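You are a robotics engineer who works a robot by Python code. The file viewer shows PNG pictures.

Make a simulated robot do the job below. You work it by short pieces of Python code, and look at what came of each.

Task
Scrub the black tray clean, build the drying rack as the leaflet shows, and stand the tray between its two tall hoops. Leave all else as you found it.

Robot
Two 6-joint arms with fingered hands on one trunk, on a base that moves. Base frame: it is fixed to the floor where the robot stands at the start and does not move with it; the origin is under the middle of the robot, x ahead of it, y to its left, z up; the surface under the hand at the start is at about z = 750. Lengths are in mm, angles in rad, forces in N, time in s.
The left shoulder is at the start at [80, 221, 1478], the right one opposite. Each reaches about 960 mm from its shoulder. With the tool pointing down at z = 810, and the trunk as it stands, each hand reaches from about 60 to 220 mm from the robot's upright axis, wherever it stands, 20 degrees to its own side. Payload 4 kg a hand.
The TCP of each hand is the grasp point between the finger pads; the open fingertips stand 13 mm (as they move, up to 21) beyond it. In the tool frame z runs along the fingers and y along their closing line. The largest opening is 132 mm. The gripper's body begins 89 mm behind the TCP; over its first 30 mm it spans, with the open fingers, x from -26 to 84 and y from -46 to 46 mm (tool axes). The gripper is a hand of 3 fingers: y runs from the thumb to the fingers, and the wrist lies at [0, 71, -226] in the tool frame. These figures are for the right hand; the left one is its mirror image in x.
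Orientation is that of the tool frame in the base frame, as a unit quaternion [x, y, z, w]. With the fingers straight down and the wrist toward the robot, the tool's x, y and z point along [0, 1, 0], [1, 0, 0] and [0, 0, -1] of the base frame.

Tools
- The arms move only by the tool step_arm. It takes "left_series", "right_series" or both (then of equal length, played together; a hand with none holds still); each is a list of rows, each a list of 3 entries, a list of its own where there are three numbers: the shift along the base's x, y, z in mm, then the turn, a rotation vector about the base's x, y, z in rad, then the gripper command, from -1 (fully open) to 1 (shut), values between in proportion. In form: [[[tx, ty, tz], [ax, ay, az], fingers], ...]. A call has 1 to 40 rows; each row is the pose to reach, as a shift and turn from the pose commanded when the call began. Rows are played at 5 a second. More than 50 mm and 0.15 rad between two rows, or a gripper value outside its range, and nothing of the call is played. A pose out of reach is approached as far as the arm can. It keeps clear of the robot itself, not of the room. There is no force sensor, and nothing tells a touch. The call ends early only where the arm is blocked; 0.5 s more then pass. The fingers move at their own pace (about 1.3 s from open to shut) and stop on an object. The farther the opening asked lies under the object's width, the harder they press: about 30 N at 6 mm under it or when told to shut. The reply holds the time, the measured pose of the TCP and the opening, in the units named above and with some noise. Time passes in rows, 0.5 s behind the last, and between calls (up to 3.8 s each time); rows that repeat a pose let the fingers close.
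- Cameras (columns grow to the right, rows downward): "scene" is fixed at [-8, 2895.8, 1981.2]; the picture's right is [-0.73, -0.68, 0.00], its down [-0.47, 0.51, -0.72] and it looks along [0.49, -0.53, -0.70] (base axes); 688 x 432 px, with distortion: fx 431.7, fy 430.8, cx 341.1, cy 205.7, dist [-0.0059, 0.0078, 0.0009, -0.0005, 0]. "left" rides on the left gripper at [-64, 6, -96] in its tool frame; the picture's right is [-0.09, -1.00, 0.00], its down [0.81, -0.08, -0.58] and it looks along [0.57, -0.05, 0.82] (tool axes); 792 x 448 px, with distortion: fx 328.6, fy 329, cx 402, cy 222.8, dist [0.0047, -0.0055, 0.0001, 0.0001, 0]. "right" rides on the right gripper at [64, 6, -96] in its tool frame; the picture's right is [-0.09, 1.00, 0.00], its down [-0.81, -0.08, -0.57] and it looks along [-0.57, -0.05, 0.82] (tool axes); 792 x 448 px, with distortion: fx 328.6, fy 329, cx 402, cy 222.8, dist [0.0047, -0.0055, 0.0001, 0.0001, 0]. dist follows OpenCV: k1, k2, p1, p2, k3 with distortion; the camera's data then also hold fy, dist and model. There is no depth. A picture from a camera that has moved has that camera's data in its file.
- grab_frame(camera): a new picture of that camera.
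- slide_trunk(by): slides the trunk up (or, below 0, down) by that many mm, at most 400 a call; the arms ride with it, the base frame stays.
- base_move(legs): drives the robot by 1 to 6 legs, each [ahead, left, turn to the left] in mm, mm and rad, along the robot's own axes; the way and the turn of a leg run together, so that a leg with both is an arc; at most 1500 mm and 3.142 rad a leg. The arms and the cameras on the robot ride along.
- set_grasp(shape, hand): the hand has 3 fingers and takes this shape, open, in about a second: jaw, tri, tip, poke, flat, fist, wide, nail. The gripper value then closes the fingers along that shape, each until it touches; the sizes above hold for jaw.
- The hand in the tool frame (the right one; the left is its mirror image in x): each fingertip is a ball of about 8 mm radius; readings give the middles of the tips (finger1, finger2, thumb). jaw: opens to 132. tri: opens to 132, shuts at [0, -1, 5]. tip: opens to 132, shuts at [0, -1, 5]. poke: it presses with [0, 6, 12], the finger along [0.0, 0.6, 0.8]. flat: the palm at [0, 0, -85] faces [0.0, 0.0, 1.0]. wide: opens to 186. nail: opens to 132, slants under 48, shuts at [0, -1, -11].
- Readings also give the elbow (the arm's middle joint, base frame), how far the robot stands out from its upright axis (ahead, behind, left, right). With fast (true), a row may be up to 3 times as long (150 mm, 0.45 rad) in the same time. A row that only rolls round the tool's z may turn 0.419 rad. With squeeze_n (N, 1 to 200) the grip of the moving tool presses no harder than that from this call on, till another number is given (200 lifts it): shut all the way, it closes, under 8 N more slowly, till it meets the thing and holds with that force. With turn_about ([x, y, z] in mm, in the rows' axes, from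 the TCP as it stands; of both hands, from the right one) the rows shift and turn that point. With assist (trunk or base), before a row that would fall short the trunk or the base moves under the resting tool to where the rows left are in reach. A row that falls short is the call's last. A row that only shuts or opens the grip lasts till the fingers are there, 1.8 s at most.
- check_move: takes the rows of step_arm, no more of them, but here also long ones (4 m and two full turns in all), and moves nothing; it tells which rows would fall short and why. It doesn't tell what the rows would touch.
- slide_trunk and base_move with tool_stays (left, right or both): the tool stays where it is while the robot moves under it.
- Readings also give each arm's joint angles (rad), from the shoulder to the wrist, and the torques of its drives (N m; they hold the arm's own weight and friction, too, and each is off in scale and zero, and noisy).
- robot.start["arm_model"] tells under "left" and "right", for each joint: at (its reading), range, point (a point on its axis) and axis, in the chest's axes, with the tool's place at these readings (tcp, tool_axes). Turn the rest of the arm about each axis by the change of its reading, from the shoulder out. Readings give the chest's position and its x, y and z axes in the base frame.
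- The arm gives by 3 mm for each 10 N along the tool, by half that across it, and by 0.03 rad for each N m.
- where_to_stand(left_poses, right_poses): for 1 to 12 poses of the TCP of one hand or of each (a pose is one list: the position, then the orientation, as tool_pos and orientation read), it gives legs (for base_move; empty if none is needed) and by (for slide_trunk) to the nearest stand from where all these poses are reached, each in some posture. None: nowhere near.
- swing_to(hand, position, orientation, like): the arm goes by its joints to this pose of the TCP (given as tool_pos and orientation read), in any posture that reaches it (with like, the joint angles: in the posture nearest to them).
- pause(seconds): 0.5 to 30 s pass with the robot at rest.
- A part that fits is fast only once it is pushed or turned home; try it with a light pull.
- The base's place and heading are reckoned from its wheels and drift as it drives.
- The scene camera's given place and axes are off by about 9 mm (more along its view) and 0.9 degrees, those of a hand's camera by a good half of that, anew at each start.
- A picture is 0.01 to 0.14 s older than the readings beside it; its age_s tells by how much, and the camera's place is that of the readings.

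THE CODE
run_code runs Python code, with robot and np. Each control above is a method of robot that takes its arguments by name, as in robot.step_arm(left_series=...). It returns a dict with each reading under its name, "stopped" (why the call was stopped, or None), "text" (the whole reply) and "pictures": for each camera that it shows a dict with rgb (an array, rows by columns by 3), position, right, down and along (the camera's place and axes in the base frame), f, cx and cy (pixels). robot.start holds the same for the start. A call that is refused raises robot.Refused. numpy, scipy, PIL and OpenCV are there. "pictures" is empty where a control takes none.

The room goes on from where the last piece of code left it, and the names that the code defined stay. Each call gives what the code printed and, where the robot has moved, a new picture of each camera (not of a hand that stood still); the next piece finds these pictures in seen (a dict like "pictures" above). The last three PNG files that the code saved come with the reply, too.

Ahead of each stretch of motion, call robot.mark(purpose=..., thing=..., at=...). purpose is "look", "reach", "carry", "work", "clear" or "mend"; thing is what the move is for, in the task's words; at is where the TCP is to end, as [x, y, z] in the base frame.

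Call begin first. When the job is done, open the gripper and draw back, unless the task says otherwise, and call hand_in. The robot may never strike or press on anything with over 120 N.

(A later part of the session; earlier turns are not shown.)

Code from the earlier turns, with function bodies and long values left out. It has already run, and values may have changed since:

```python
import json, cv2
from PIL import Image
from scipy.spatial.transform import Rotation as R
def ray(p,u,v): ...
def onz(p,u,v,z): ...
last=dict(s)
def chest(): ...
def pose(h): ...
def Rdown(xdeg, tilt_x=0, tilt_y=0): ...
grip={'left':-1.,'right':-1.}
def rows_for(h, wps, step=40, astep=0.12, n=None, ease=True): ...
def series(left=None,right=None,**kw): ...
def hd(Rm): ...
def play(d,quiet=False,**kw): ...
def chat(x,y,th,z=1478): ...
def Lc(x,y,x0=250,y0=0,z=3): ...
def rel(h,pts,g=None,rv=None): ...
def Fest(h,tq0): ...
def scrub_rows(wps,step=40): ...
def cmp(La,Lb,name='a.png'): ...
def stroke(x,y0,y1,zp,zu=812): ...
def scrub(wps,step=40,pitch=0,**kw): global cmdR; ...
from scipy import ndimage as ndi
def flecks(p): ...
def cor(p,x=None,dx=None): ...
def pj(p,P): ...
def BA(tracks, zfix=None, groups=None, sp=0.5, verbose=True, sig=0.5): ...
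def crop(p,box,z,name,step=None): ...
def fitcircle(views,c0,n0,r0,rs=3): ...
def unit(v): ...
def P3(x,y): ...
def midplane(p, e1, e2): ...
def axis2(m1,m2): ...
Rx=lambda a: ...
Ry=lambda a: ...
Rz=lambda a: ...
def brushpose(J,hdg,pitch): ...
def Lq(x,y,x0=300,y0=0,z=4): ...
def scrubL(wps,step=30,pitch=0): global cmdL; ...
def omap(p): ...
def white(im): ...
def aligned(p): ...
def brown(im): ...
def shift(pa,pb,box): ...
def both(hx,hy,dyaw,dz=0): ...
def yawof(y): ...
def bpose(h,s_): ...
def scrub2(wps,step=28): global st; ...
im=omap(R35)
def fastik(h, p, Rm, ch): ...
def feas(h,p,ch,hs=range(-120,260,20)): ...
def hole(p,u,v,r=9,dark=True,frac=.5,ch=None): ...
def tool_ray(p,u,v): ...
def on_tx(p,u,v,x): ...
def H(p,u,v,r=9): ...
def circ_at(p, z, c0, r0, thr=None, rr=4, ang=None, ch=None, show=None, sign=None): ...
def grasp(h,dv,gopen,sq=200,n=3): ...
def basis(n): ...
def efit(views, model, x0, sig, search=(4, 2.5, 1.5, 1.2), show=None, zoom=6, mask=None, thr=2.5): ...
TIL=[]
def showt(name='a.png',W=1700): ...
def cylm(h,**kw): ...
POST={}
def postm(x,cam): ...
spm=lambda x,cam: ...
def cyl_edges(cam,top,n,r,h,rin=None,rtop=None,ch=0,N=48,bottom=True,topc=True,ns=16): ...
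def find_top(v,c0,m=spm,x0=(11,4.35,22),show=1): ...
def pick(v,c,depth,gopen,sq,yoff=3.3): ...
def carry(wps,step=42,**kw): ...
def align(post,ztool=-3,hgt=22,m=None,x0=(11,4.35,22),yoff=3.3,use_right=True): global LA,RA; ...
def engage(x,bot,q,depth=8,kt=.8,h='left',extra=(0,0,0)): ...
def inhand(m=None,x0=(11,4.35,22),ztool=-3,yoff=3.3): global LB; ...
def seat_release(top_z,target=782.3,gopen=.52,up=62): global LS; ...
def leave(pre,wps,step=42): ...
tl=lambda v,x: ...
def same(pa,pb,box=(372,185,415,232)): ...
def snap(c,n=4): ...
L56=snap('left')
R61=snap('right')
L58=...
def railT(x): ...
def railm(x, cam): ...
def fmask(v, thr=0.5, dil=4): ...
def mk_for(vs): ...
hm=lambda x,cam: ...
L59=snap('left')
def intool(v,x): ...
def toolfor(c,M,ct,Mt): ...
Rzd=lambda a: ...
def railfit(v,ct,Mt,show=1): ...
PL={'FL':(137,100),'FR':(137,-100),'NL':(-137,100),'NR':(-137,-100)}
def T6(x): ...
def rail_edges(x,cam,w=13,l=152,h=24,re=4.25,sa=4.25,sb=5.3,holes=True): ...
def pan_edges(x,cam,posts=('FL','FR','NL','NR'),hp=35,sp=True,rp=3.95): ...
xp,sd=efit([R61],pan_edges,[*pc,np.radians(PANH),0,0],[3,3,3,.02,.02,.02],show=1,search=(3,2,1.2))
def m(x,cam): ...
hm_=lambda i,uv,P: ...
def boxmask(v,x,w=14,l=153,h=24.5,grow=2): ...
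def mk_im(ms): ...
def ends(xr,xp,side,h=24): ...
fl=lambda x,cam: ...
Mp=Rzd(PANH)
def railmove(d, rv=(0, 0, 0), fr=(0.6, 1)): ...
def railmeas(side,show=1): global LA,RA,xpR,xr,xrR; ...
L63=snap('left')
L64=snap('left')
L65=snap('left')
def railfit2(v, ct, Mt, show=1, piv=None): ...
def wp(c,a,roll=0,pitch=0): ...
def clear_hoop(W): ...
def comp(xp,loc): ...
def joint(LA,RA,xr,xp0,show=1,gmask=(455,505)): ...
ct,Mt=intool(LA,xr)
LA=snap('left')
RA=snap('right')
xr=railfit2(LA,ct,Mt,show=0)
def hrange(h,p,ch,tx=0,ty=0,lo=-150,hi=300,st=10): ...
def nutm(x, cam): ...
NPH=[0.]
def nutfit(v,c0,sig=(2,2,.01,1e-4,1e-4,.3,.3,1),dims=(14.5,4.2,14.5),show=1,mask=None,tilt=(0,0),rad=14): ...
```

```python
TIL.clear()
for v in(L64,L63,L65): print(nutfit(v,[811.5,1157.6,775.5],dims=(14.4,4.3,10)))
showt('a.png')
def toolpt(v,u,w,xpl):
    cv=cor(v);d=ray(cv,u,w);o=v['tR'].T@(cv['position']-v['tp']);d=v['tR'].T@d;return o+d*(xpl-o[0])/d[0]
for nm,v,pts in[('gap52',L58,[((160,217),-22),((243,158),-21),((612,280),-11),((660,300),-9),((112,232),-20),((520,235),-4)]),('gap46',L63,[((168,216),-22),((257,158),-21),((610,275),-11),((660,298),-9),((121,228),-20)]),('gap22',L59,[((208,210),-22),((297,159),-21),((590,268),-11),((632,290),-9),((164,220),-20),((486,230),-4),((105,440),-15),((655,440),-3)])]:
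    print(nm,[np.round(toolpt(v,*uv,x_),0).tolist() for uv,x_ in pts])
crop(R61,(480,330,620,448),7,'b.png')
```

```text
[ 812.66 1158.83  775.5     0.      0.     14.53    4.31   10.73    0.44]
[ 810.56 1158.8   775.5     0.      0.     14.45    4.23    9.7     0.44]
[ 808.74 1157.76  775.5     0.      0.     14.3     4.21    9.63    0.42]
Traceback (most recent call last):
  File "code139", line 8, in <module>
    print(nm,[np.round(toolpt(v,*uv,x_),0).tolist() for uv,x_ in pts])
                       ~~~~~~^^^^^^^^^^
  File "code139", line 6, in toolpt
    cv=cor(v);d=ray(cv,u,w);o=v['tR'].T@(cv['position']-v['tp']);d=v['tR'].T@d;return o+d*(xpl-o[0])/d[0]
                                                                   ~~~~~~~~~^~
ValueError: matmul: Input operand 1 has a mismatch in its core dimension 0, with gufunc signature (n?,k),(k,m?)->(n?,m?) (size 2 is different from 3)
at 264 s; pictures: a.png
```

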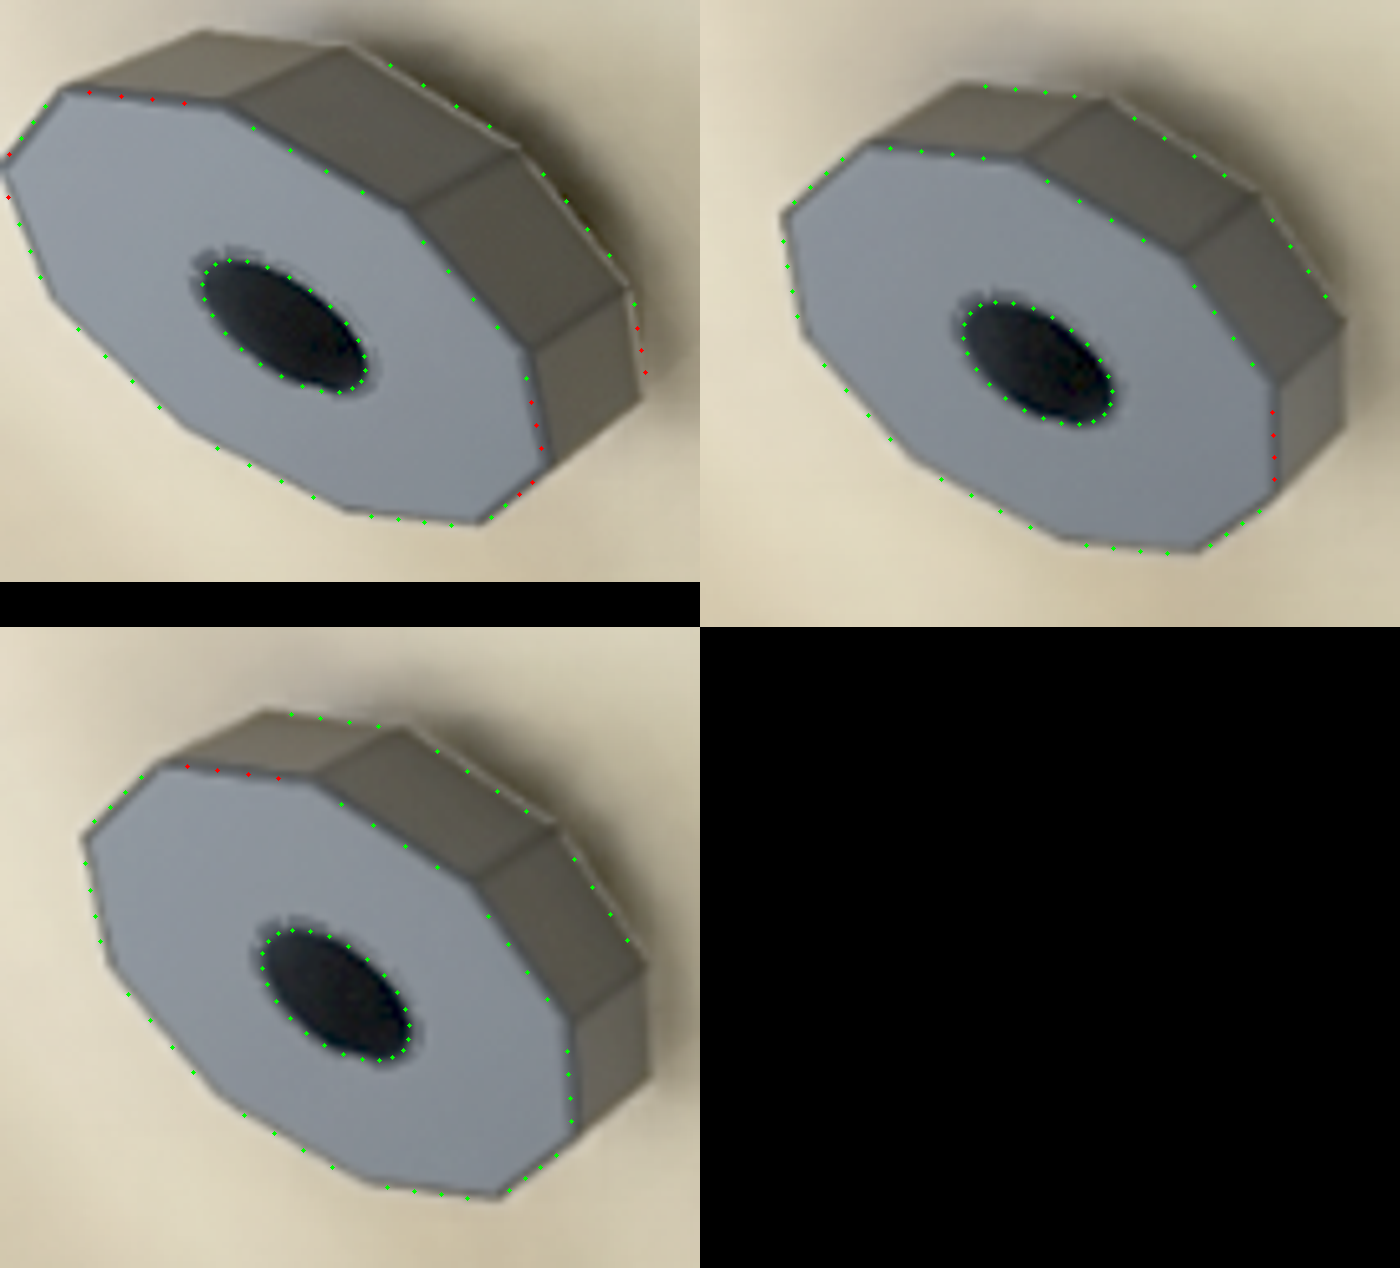

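```python
def toolpt(v,u,w,xpl):
    cv=cor(v);d=ray(cv,u,w)[1];o=v['tR'].T@(cv['position']-v['tp']);d=v['tR'].T@d;return o+d*(xpl-o[0])/d[0]
for nm,v,pts in[('gap52',L58,[((160,217),-22),((243,158),-21),((612,280),-11),((660,300),-9),((112,232),-20),((520,235),-4)]),('gap46',L63,[((168,216),-22),((257,158),-21),((610,275),-11),((660,298),-9),((121,228),-20)]),('gap22',L59,[((208,210),-22),((297,159),-21),((590,268),-11),((632,290),-9),((164,220),-20),((486,230),-4),((105,440),-15),((655,440),-3)])]:
    print(nm,[np.round(toolpt(v,*uv,x_),0).tolist() for uv,x_ in pts])
R66=snap('right');crop(R66,(380,270,640,448),5,'b.png')
```

```text
gap52 [[-22.0, 52.0, -52.0], [-21.0, 48.0, -20.0], [-11.0, -50.0, -50.0], [-9.0, -62.0, -54.0], [-20.0, 60.0, -55.0], [-4.0, -37.0, -24.0]]
gap46 [[-22.0, 51.0, -51.0], [-21.0, 44.0, -19.0], [-11.0, -51.0, -48.0], [-9.0, -62.0, -53.0], [-20.0, 59.0, -54.0]]
gap22 [[-22.0, 44.0, -48.0], [-21.0, 33.0, -17.0], [-11.0, -47.0, -46.0], [-9.0, -56.0, -51.0], [-20.0, 53.0, -50.0], [-4.0, -27.0, -22.0], [-15.0, 40.0, -89.0], [-3.0, -44.0, -82.0]]
at 264 s; pictures: b.png
```

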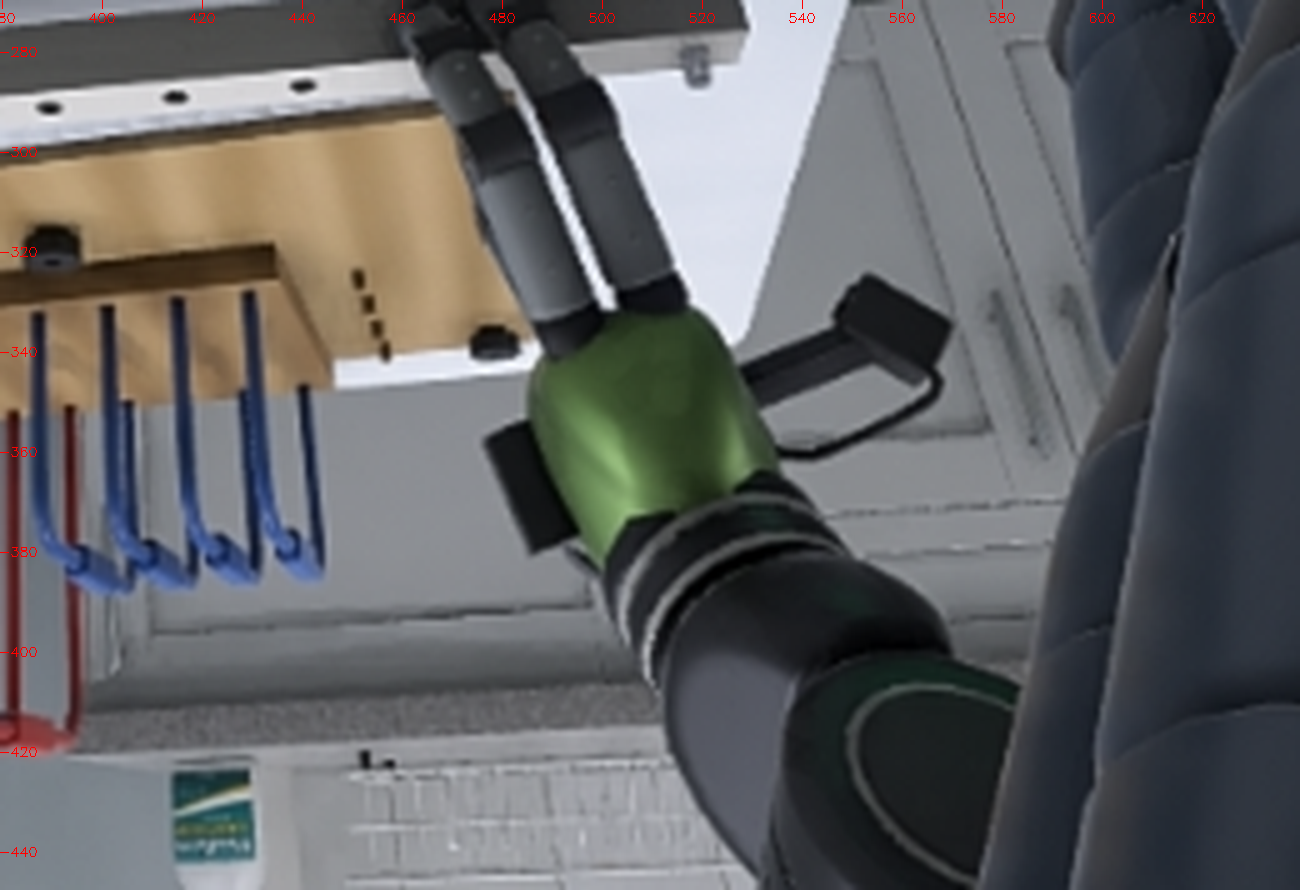

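```python
p,_=pose('left');Rn=Rdown(20);n1=np.array([811.3,1158,775.5]);e=n1+[0,-4,36]-Rn@[.9,2.9,0]
pre=[[[0,0,0],[0,0,0],.6],[[0,0,0],[0,0,0],.38]];grip['left']=.38
wps=[(p+[3,0,38],None,.38),([700,1060,838],Rdown(8,4),.38),(e,Rn,.38)]
dd=series(left=wps,step=42);dd['left_series']=pre+dd['left_series'];t=robot.check_move(**dd)['text'];print(t)
if t.startswith('every'):
    robot.mark(purpose='clear',thing='second rail',at=list(map(float,p+[3,0,38])))
    play({'left_series':dd['left_series'][:2]+rows_for('left',wps[:1],n=2,ease=False)},quiet=True)
    robot.mark(purpose='reach',thing='nut',at=list(map(float,n1)))
    carry(wps[1:]);L70=snap('left');R67=snap('right');TIL.clear()
    xn=nutfit(L70,n1,dims=(14.4,4.3,10));print(xn);showt('a.png');crop(R67,(230,130,600,330),4,'b.png')
```

```text
every row is in reach
left fingertips at the last pose, as now bent (base frame): [[806.0, 1133.0, 807.0], [829.0, 1141.0, 806.0], [805.0, 1172.0, 808.0]]
left [ 810.2 1157.7  811.2] head 19.8 z [0.0, -0.002, -1.0] gap 39.5 q [0.394, 0.482, 0.0, 0.857, -0.696, -1.463, -1.339] tq [-1.25, 17.11, -0.15, 5.88, -0.32, -0.34, -0.02]
[ 811.99 1157.67  775.5     0.      0.     14.41    4.36   10.05    0.43]
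at 268 s; pictures: scene, left, a.png, b.png
```

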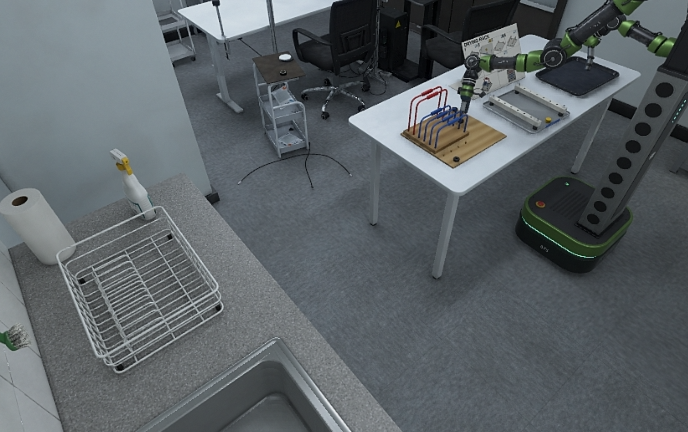

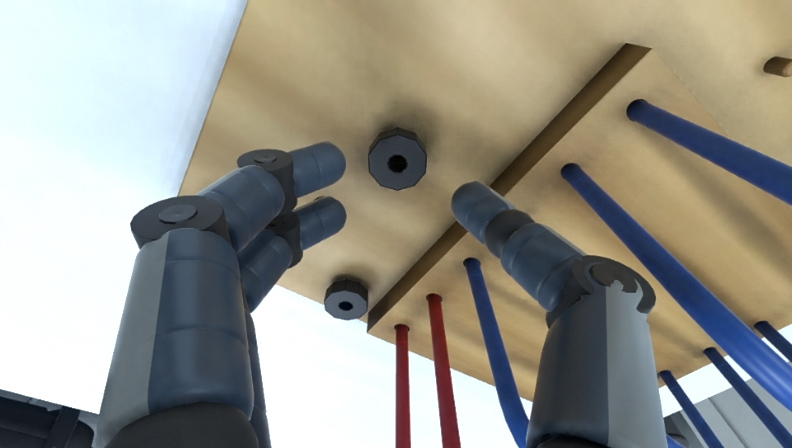

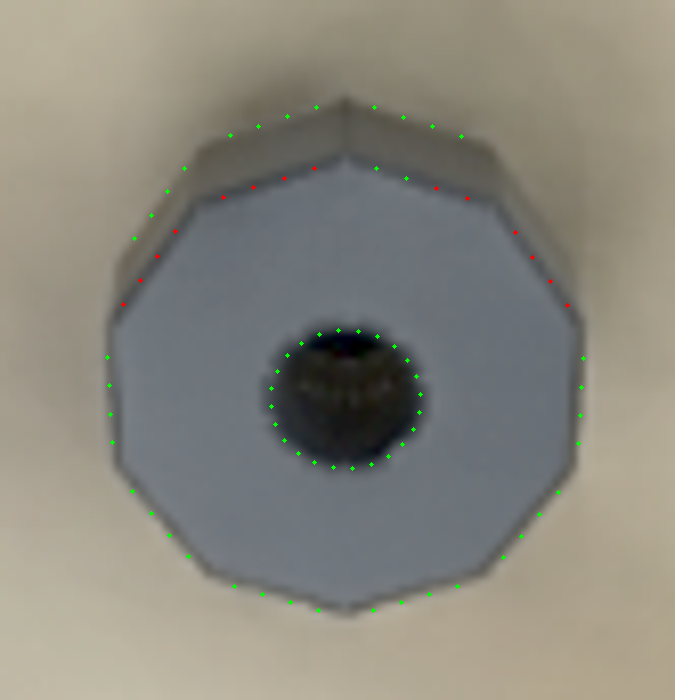

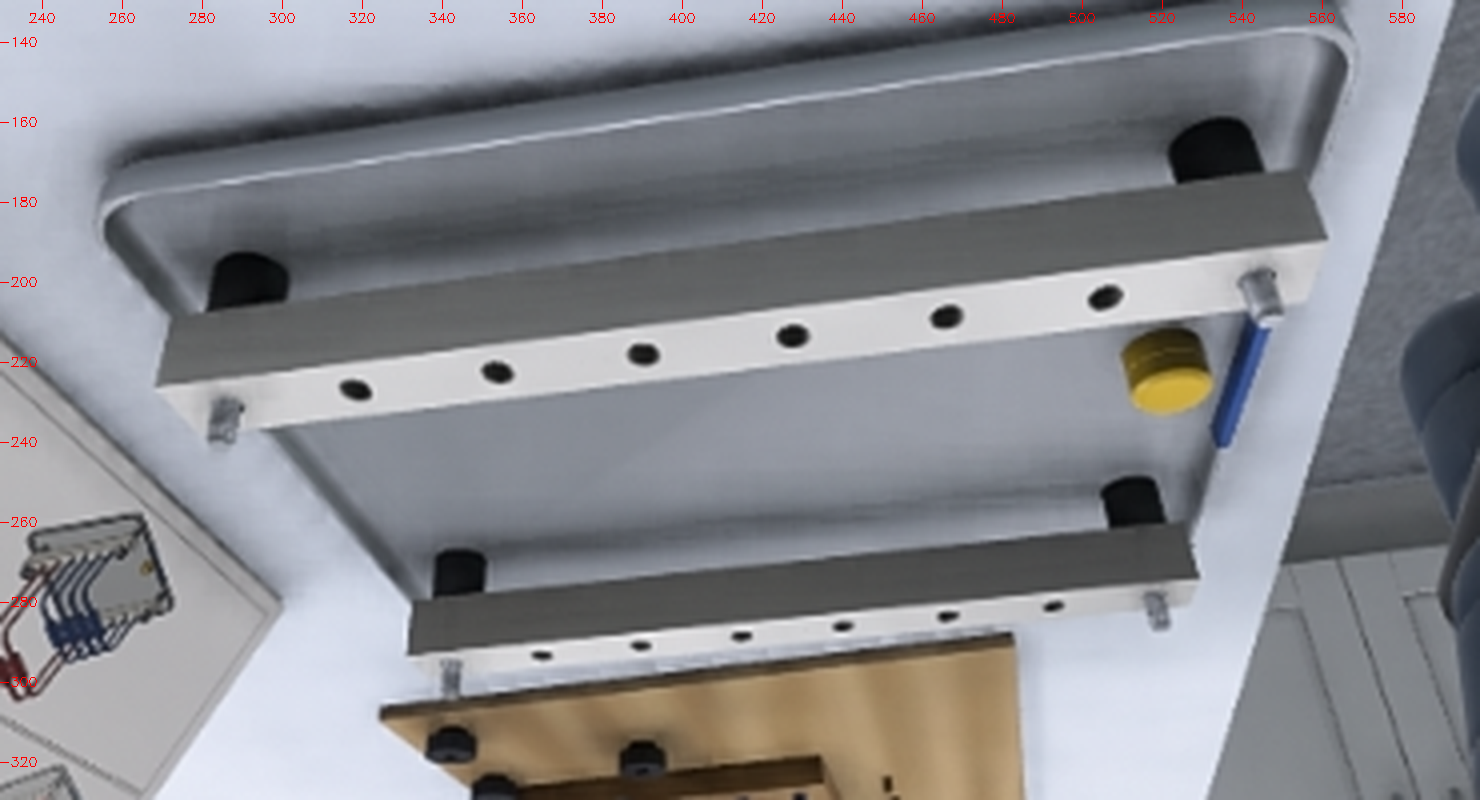

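```python
pick(L70,xn[:3],5.8,.42,14,yoff=2.9)
def nutin(v,show=1,zt=-1):
    c0=v['tp']+v['tR']@[.9,2.9,zt]
    x=nutfit(v,c0,sig=(2,2,2,.06,.06,.03,.1,.2),dims=(14.42,4.33,10),show=show,mask=None,rad=16)
    print('nut top',x[:3],'tilt',np.degrees(x[3:5]),'tool',v['tR'].T@(x[:3]-v['tp']),'phase rel %.1f'%((np.degrees(x[8])-hd(v['tR']))%36));return x
L71=snap('left');TIL.clear();xn=nutin(L71);showt('a.png')
```

```text
left [ 811.6 1157.   777.1] head 19.8 z [0.0, -0.002, -1.0] gap 21.8 q [0.394, 0.565, 0.0, 0.6, -0.717, -1.328, -1.223] tq [-0.26, 17.69, -0.28, 5.25, -0.13, -0.52, -0.13]
[[-11.9, 16.7, 4.6], [12.0, 18.5, 4.9], [0.0, -18.8, 2.1]]
nut top [ 813.12 1157.05  775.13] tilt [ 1.75 -3.98] tool [1.88 2.86 0.7 ] phase rel 4.9
at 271 s; pictures: scene, left, a.png
```

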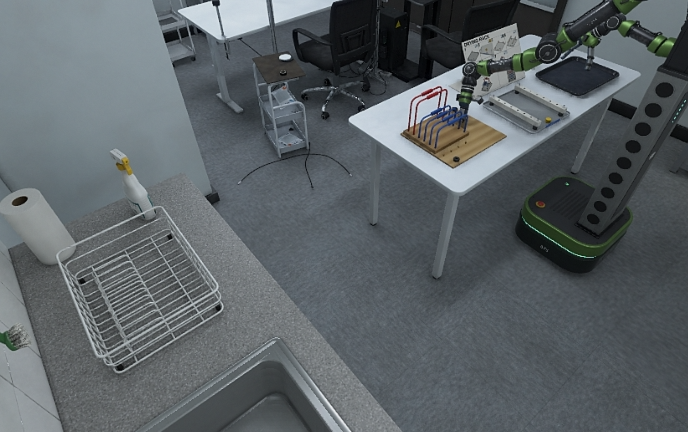

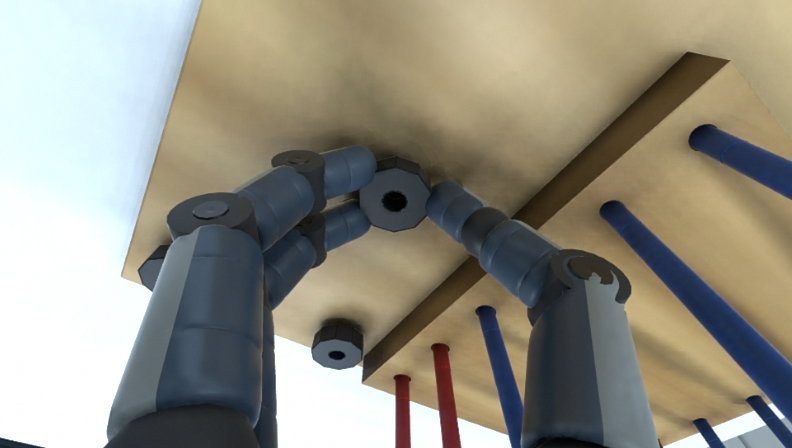

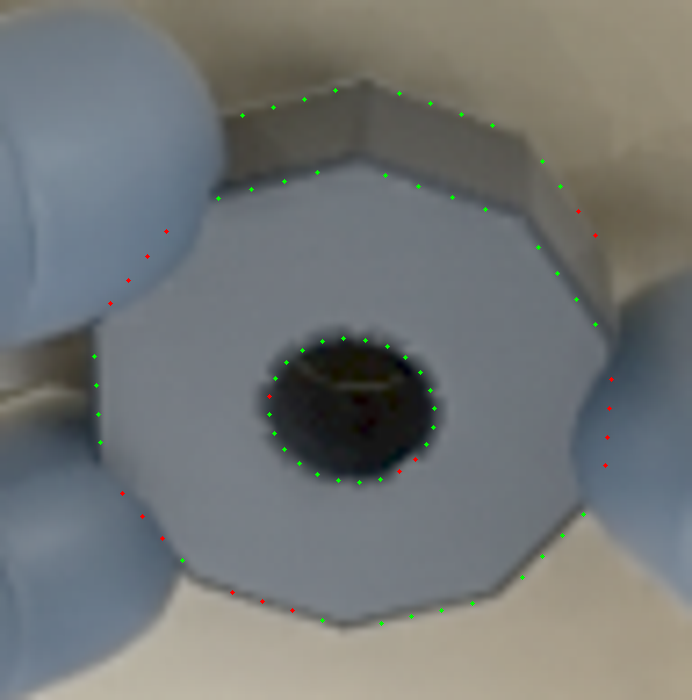

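```python
robot.mark(purpose='carry',thing='nut',at=[733.,708.,825.])
p,_=pose('left')
carry([(p+[0,-3,22],None,1),(p+[-22,-50,58],None,1)],step=36)
L72=snap('left');TIL.clear();xn=nutin(L72,zt=.7);showt('a.png');print(last['left_fingertips'])
ch=chest()
print('        '+''.join('%-5d'%a for a in range(-150,300,50)))
for z in(822,832,842):
    for ty in(0,4): print(z,ty,' ',hrange('left',[733,708,z],ch,ty=ty))
for pp in([760,1000,836],[740,900,836],[730,800,836]): print('       ',hrange('left',pp,ch,ty=4),pp)
```

```text
left [ 790.7 1105.8  836. ] head 19.8 z [0.0, 0.0, -1.0] gap 22.1 q [0.305, 0.351, 0.0, 1.127, -0.682, -1.625, -1.36] tq [-1.36, 14.89, -0.27, 5.67, -0.26, -0.46, -0.17]
nut top [ 791.82 1106.75  834.3 ] tilt [ 3.04 -2.76] tool [1.82 2.85 0.13] phase rel 4.3
[[-11.9, 16.7, 4.6], [12.0, 18.5, 4.9], [0.0, -18.8, 2.1]]
        -150 -100 -50  0    50   100  150  200  250  
822 0   ###.###################################.#####
822 4   ###.################++#################.#####
832 0   ###.##############++..++###############.#####
832 4   ###.###############+..++###############.#####
842 0   ###.#############+......+##############.#####
842 4   ###.##############+.....+##############.#####
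        ######.#############+........+############.## [760, 1000, 836]
        #####.#############.........+############.### [740, 900, 836]
        ####.#############........+#############.#### [730, 800, 836]
at 273 s; pictures: scene, left, a.png
```

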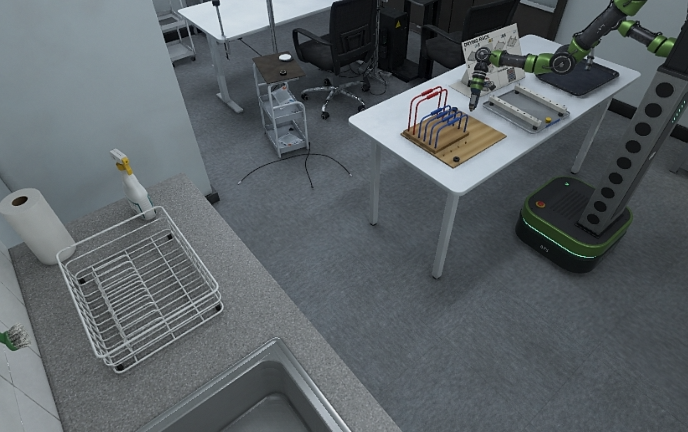

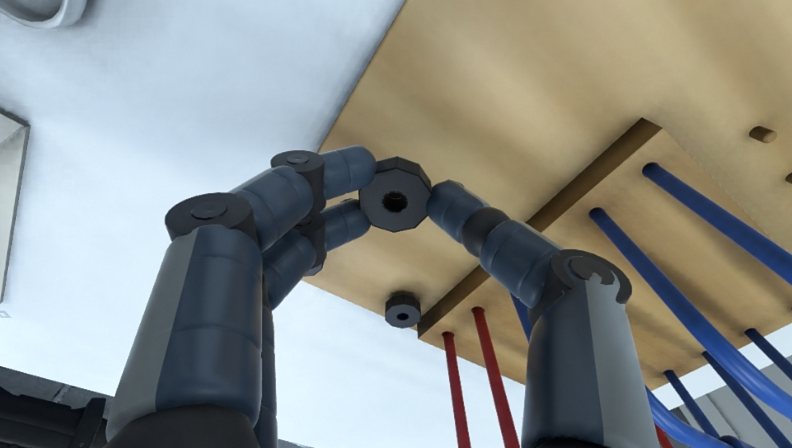

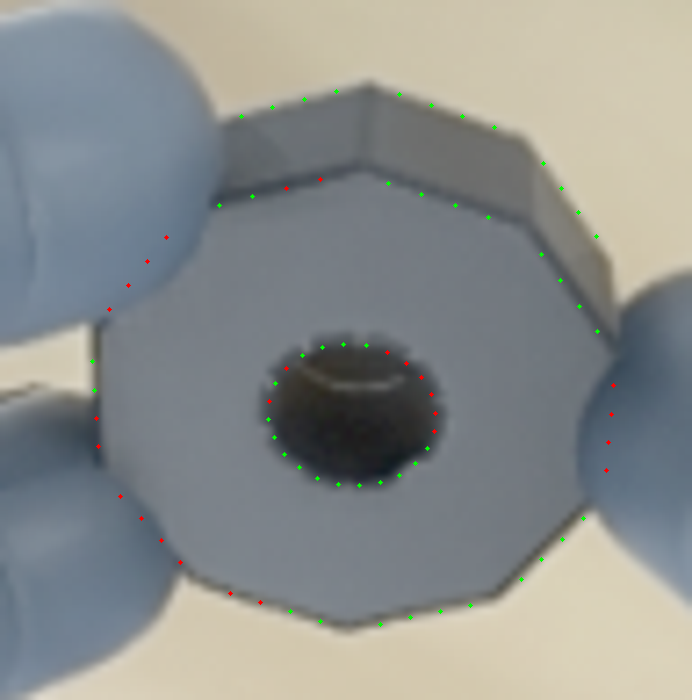

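```python
def nut_tool(v,x): return v['tR'].T@(x[:3]-v['tp']),v['tR'].T@unit([x[3],x[4],1])
def nut_pose(top,head,nt,na,k=1.):
    R0=Rdown(head);n=R0@na;rv=np.cross(n,[0,0,1])*k;Rt=R.from_rotvec(rv).as_matrix()@R0
    return np.array(top,float)-Rt@nt,Rt
nt,na=nut_tool(L72,xn);print(nt,na)
e,Re=nut_pose(np.array(POST['FR'])+[0,0,22],12,nt,na,.85)
wps=[([742,950,846],Rdown(16,1,2),1),(e+[0,60,7],Re,1),(e,Re,1)]
carry(wps);LA=snap('left');RA=snap('right');crop(RA,(240,180,340,290),8,'b.png');crop(LA,(320,60,480,260),5,'a.png')
```

```text
[1.82 2.85 0.13] [ 0.03  0.06 -1.  ]
left [730.3 708.3 839.2] head 12.1 z [0.039, -0.044, -0.998] gap 21.6 q [-0.487, 0.424, 0.0, 1.037, -0.456, -1.927, -0.763] tq [-0.64, 16.42, -0.71, 5.81, -0.17, -0.5, -0.13]
at 276 s; pictures: scene, left, b.png, a.png
```

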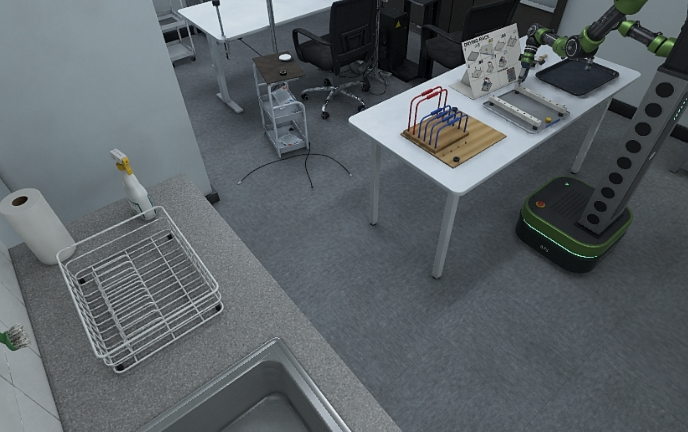

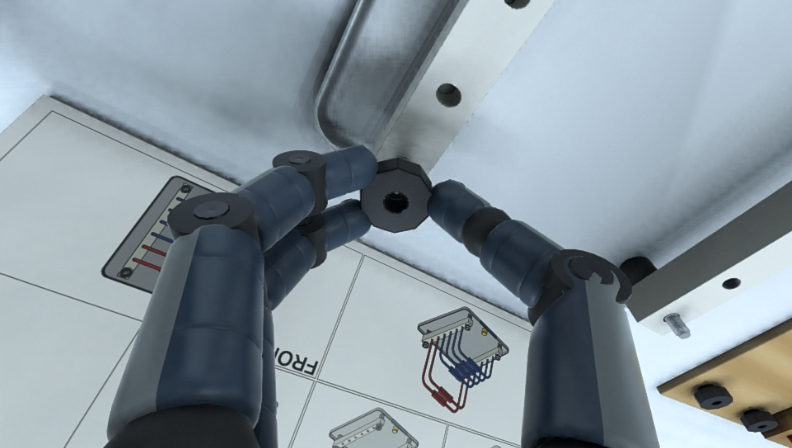

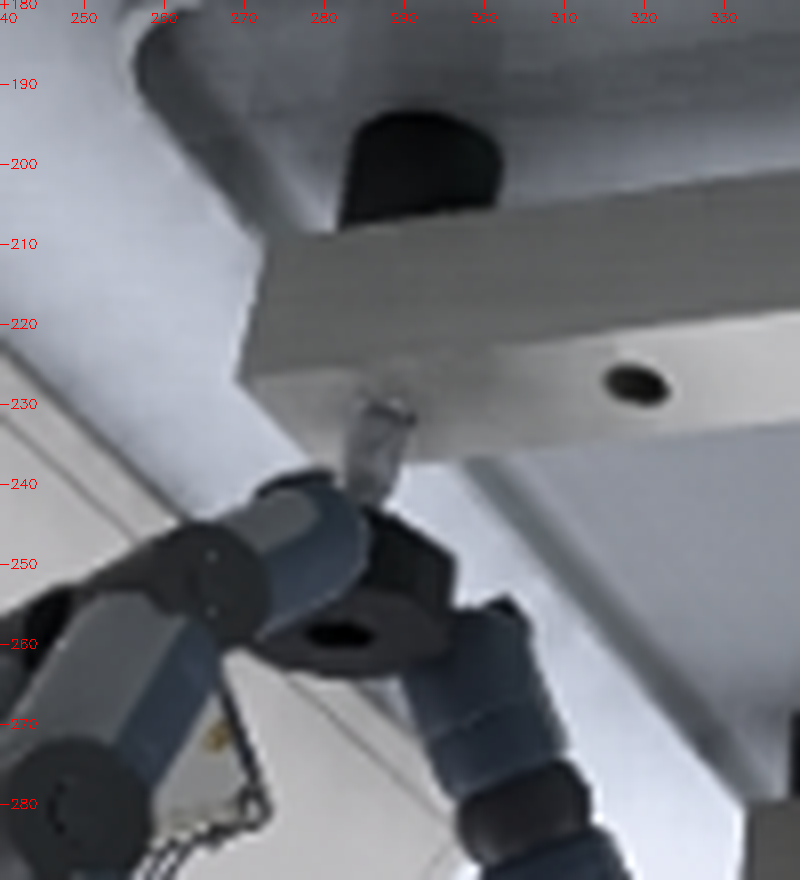

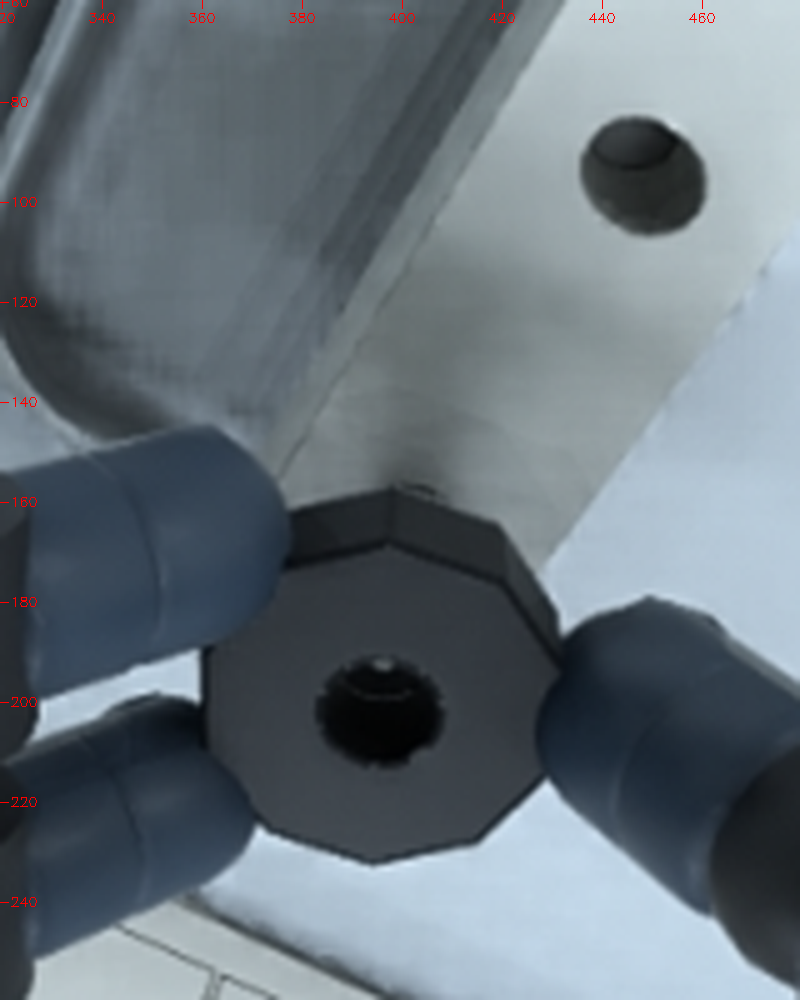

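```python
def hand_spheres(h,tips=None,gap=None,body=True,n=5):
    sg=1 if h=='right' else -1
    if tips is None: y=gap/2+7.5;tips=[[12,y,5],[-12,y,5],[0,-y-1,3.5]]
    S=[]
    def cap(a,b,ra,rb,n=n):
        for t in np.linspace(0,1,n): S.append([*(np.array(a,float)*(1-t)+np.array(b,float)*t),ra*(1-t)+rb*t])
    for t in tips[:2]:
        x,y=t[0],t[1];j1=[x,y+14.5,-17-.18*(y-18)];j2=[x,44+.53*(y-18),-48-.25*(y-18)]
        cap(t,j1,8.3,9.5);cap(j1,j2,9.5,10.7);cap(j2,[x*1.2,30,-89],10.7,11)
    t=tips[2];y=-t[1];j1=[0,-(y+9.5),-21-.17*(y-19)];j2=[0,-(46+.45*(y-19)),-46-.25*(y-19)]
    cap(t,j1,8.3,9.5);cap(j1,j2,9.5,11);cap(j2,[0,-32,-86],11,11)
    if body:
        cap([0,-20,-108],[0,20,-108],26,26);cap([0,0,-125],[0,35,-168],34,40);cap([0,35,-168],[0,71,-226],42,48)
        cap([sg*30,6,-118],[sg*70,6,-104],13,17);cap([-sg*30,6,-135],[-sg*30,6,-155],14,14,3)
    return np.array(S)
def sph_mask(v,C,r,grow=2):
    cv=cor(v);im=np.zeros((448,792),np.uint8);d=(C-cv['position'])@cv['along']
    a=np.linspace(0,2*np.pi,16,endpoint=False)
    for c,rr,dd in zip(C,r,d):
        if dd<rr+2: continue
        w=c-cv['position'];u,vv,n_=basis(w);L=np.linalg.norm(w);q=c-n_*rr*rr/L+rr*np.sqrt(1-(rr/L)**2)*(np.outer(np.cos(a),u)+np.outer(np.sin(a),vv))
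        if ((q-cv['position'])@cv['along']).min()<3: continue
        uv=pj(cv,q)
        if np.abs(uv).max()<3000: cv2.fillConvexPoly(im,cv2.convexHull(uv.astype(np.int32)),1)
    return ndi.binary_dilation(im,iterations=grow) if grow else im>0
def hand_mask(v,own,grow=2):
    S=hand_spheres(own['cam'],own['tips'],body=v['cam']!=own['cam']);return sph_mask(v,own['tp']+S[:,:3]@own['tR'].T,S[:,3],grow)
def rails_edges(x,cam,off=(0,0,0,0)):
    out=[rail_edges(comp(x,[off[2*i],s*100+off[2*i+1],-11.6,0,0,0]),cam,w=13.05,l=152,h=23.7) for i,s in enumerate((-1,1))]
    return np.vstack([o[0] for o in out]),np.vstack([o[1] for o in out])
def inv_corr(P,T,cam,x):
    Q=R.from_rotvec(x[:3]).as_matrix();return cam+(P-cam)@Q.T+x[3:6],T@Q.T
DONE=[]
def nutjoint(LA,RA,post,show=1,zt=0):
    xn=nutin(LA,show=0,zt=zt);cL_=cor(LA)['position'];cR_=cor(RA)['position']
    ns=lambda v,g=1:sph_mask(v,np.array([xn[:3]-[0,0,5]]+[np.array(POST[k])+[0,0,-2] for k in DONE]),[15.5]*(1+len(DONE)),g)
    hL=hand_mask(LA,LA);hR=hand_mask(RA,LA,3)|hand_mask(RA,RA)
    def pm(v):  # posts hide the end holes
        return sph_mask(v,np.array([np.array(POST[k])-[0,0,z] for k in POST for z in(2,7,12)]),[5.5]*12,1)
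    mL=hL|ns(LA)|pm(LA);mR=hR|ns(RA,3)|pm(RA)
    front=lambda P,v:(P-v['position'])@v['along']>25
    pR,_=efit([RA],rails_edges,xp,[3,3,3,.02,.02,.02],search=(5,3,2,1.2),mask=mk_im([mR]))
    pL,sd=efit([LA],rails_edges,xp,[3,3,3,.01,.01,.01],search=(7,5,3,2,1.2),mask=lambda i,uv,P:mk_im([mL])(i,uv,P)&front(P,LA),show=show)
    def off(xn,pp):
        cp,Mp_=T6(pp);b=xn[:3]-15*unit([xn[3],xn[4],1]);return Mp_.T@(b-cp)-[*PL[post],0],np.degrees((Mp_.T@unit([xn[3],xn[4],1]))[:2])
    oL,tl=off(xn,pL);print('left : bottom-post',oL,'tilt',tl,'pan',pL[:3],np.degrees(pL[3:]))
    # right view: nut held to the left estimate, free to shift
    cl,Ml=T6(pL);cr,Mr=T6(pR);top=cr+Mr@Ml.T@(xn[:3]-cl);n_=Mr@Ml.T@unit([xn[3],xn[4],1])
    x0=np.r_[top,n_[:2]/n_[2],xn[5:]];hR1=hand_mask(RA,LA,1)
    xR,sd=efit([RA],nutm,x0,[1.5,1.5,1.5,.01,.01,.01,.01,.01,.02],search=(3,2,1.2),mask=mk_im([hR1]),show=show)
    oR,_=off(xR,pR);print('right: bottom-post',oR,'ray',Mr.T@unit(top-cR_))
    return xn,pL,oL,tl,oR
TIL.clear();xn,pL,oL,tl,oR=nutjoint(LA,RA,'FR');showt('a.png')
im=LA['rgb'].copy();m_=hand_mask(LA,LA,0);im[m_&~ndi.binary_erosion(m_)]=(255,0,0);im2=RA['rgb'].copy();m_=hand_mask(RA,LA,0);im2[m_&~ndi.binary_erosion(m_)]=(255,0,0);Image.fromarray(np.vstack([im,im2])).save('b.png')
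```

```text
nut top [731.69 708.39 836.17] tilt [-0.38  0.26] tool [2.06 2.43 0.12] phase rel 3.0
code119:9: RuntimeWarning: invalid value encountered in cast
  u=np.clip(uv[:,0].round().astype(int),0,791);v=np.clip(uv[:,1].round().astype(int),0,447);return ~ms[i][v,u]
Traceback (most recent call last):
  File "code145", line 54, in <module>
    TIL.clear();xn,pL,oL,tl,oR=nutjoint(LA,RA,'FR');showt('a.png')
                               ~~~~~~~~^^^^^^^^^^^^
  File "code145", line 44, in nutjoint
    pL,sd=efit([LA],rails_edges,xp,[3,3,3,.01,.01,.01],search=(7,5,3,2,1.2),mask=lambda i,uv,P:mk_im([mL])(i,uv,P)&front(P,LA),show=show)
          ~~~~^^^^^^^^^^^^^^^^^^^^^^^^^^^^^^^^^^^^^^^^^^^^^^^^^^^^^^^^^^^^^^^^^^^^^^^^^^^^^^^^^^^^^^^^^^^^^^^^^^^^^^^^^^^^^^^^^^^^^^^^^^^
  File "code85", line 44, in efit
    for a,b,ww,n_ in zip(uv,q,w,nr): cv2.circle(t,tuple(((a-lo+.5)*z).astype(int).tolist()),2,(0,255,0) if ww>0 and abs((a-b)@n_)<.6 else (255,0,0),-1)
                                     ~~~~~~~~~~^^^^^^^^^^^^^^^^^^^^^^^^^^^^^^^^^^^^^^^^^^^^^^^^^^^^^^^^^^^^^^^^^^^^^^^^^^^^^^^^^^^^^^^^^^^^^^^^^^^^^^^^
cv2.error: OpenCV(4.12.0) :-1: error: (-5:Bad argument) in function 'circle'
> Overload resolution failed:
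>  - Can't parse 'center'. Sequence item with index 0 has a wrong type
>  - Can't parse 'center'. Sequence item with index 0 has a wrong type
at 276 s; pictures: none, as the robot has not moved
```

```python
if '_pj0' not in globals(): _pj0=pj
def pj(p,P):
    P=np.atleast_2d(np.array(P,float));c=P-p['position'];z=c@p['along'];r2=((c@p['right'])**2+(c@p['down'])**2)/np.maximum(z,1e-3)**2
    bad=(z<3)|(r2>5);out=np.full((len(P),2),-2000.)
    if (~bad).any(): out[~bad]=_pj0(p,P[~bad])
    return out
def boxmask(v,x,w=14,l=153,h=24.5,grow=2):
    c,M=T6(x);C=np.array([[l,b*w,-d*h+.5] for b in(1,-1) for d in(0,1)])
    s=np.vstack([C*[t,1,1] for t in np.linspace(-1,1,61)]);uv=pj(cor(v),c+s@M.T);uv=uv[uv[:,0]>-1999];im=np.zeros((448,792),np.uint8)
    if len(uv)>2: cv2.fillConvexPoly(im,cv2.convexHull(uv.astype(np.int32)),1)
    return ndi.binary_dilation(im,iterations=grow)
TIL.clear();xn,pL,oL,tl,oR=nutjoint(LA,RA,'FR');showt('a.png')
im=LA['rgb'].copy();m_=hand_mask(LA,LA,0);im[m_&~ndi.binary_erosion(m_)]=(255,0,0);im2=RA['rgb'].copy();m_=hand_mask(RA,LA,0);im2[m_&~ndi.binary_erosion(m_)]=(255,0,0);Image.fromarray(np.vstack([im,im2])).save('b.png')
```

```text
nut top [731.69 708.39 836.17] tilt [-0.38  0.26] tool [2.06 2.43 0.12] phase rel 3.0
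left : bottom-post [ 0.06 -1.38  7.15] tilt [-0.55  0.06] pan [622.08 838.81 814.11] [-13.46   0.12  -0.11]
right: bottom-post [ 1.12 -1.95  7.6 ] ray [ 0.45  0.77 -0.44]
at 276 s; pictures: a.png, b.png
```

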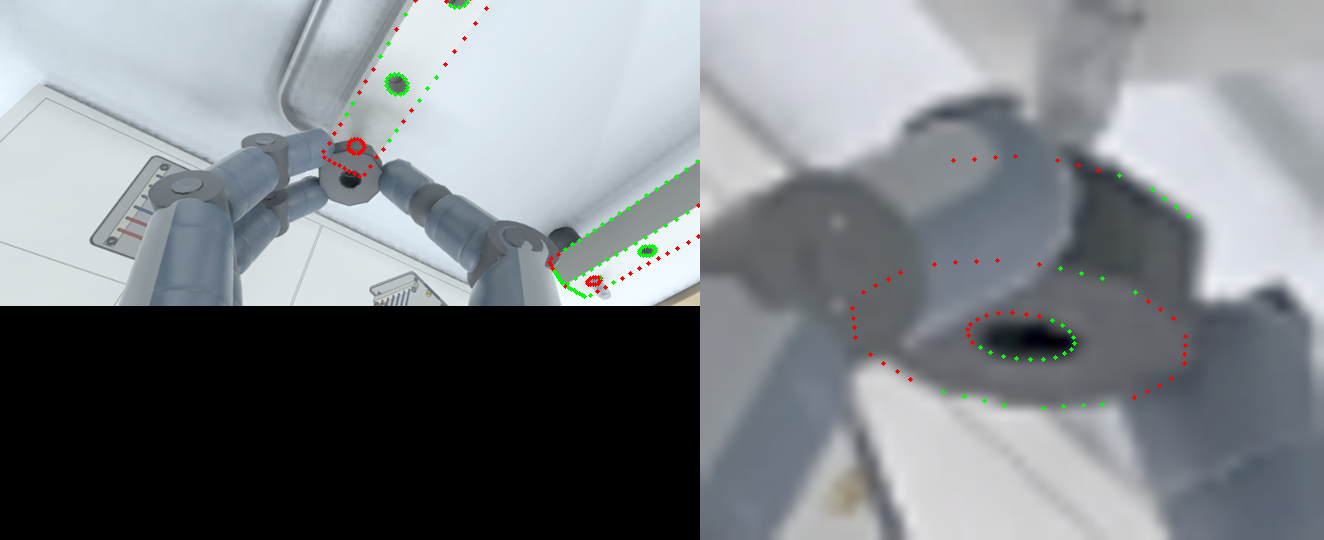

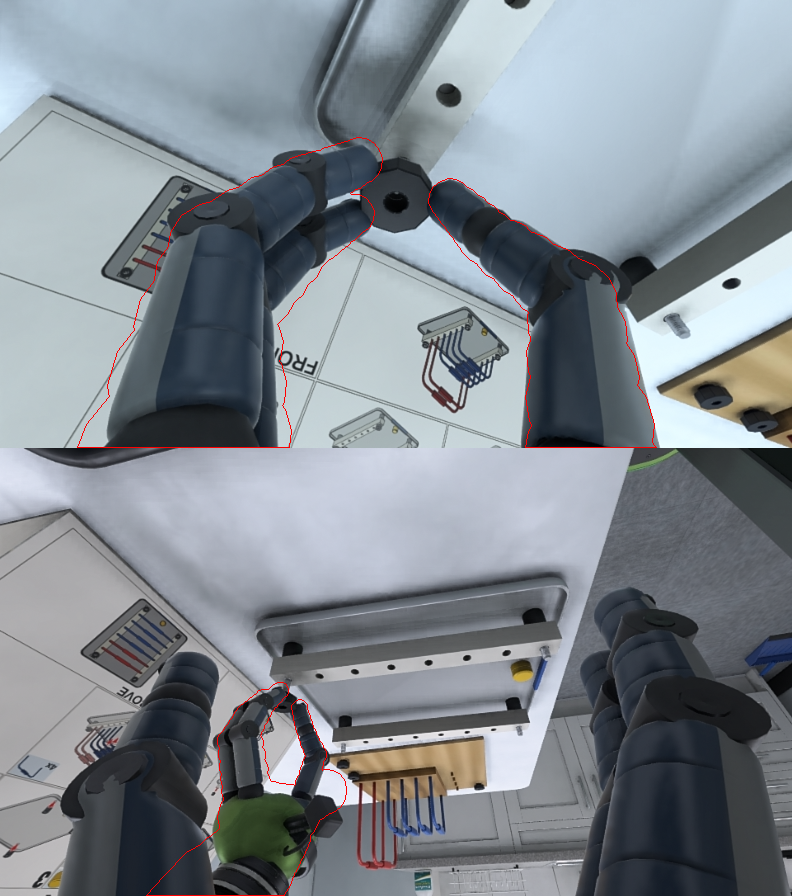

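```python
def nutmove(d,fr=(.5,.8,1)):
    d=Mp@np.array(d,float);tq=np.array(last['left_joint torques'])
    play(rel('left',[np.r_[d[:2],d[2]*f] for f in fr]),quiet=True);print('F',Fest('left',tq)[0])
nutmove([-.4,1.5,-11.5],fr=(.35,.58,.8,1))
LA=snap('left');RA=snap('right');TIL.clear();xn,pL,oL,tl,oR=nutjoint(LA,RA,'FR');crop(RA,(240,180,340,290),8,'b.png');crop(LA,(320,60,480,260),5,'a.png')
```

```text
F [-0.05 -0.19  1.47]
nut top [732.71 710.09 827.35] tilt [-0.35  0.16] tool [2.38 2.36 0.7 ] phase rel 2.8
left : bottom-post [ 0.68  0.71 -4.35] tilt [-0.51  0.09] pan [622.14 838.74 817.05] [-13.51   0.13   0.02]
right: bottom-post [ 2.03  0.2  -3.8 ] ray [ 0.45  0.76 -0.47]
at 277 s; pictures: scene, left, b.png, a.png
```

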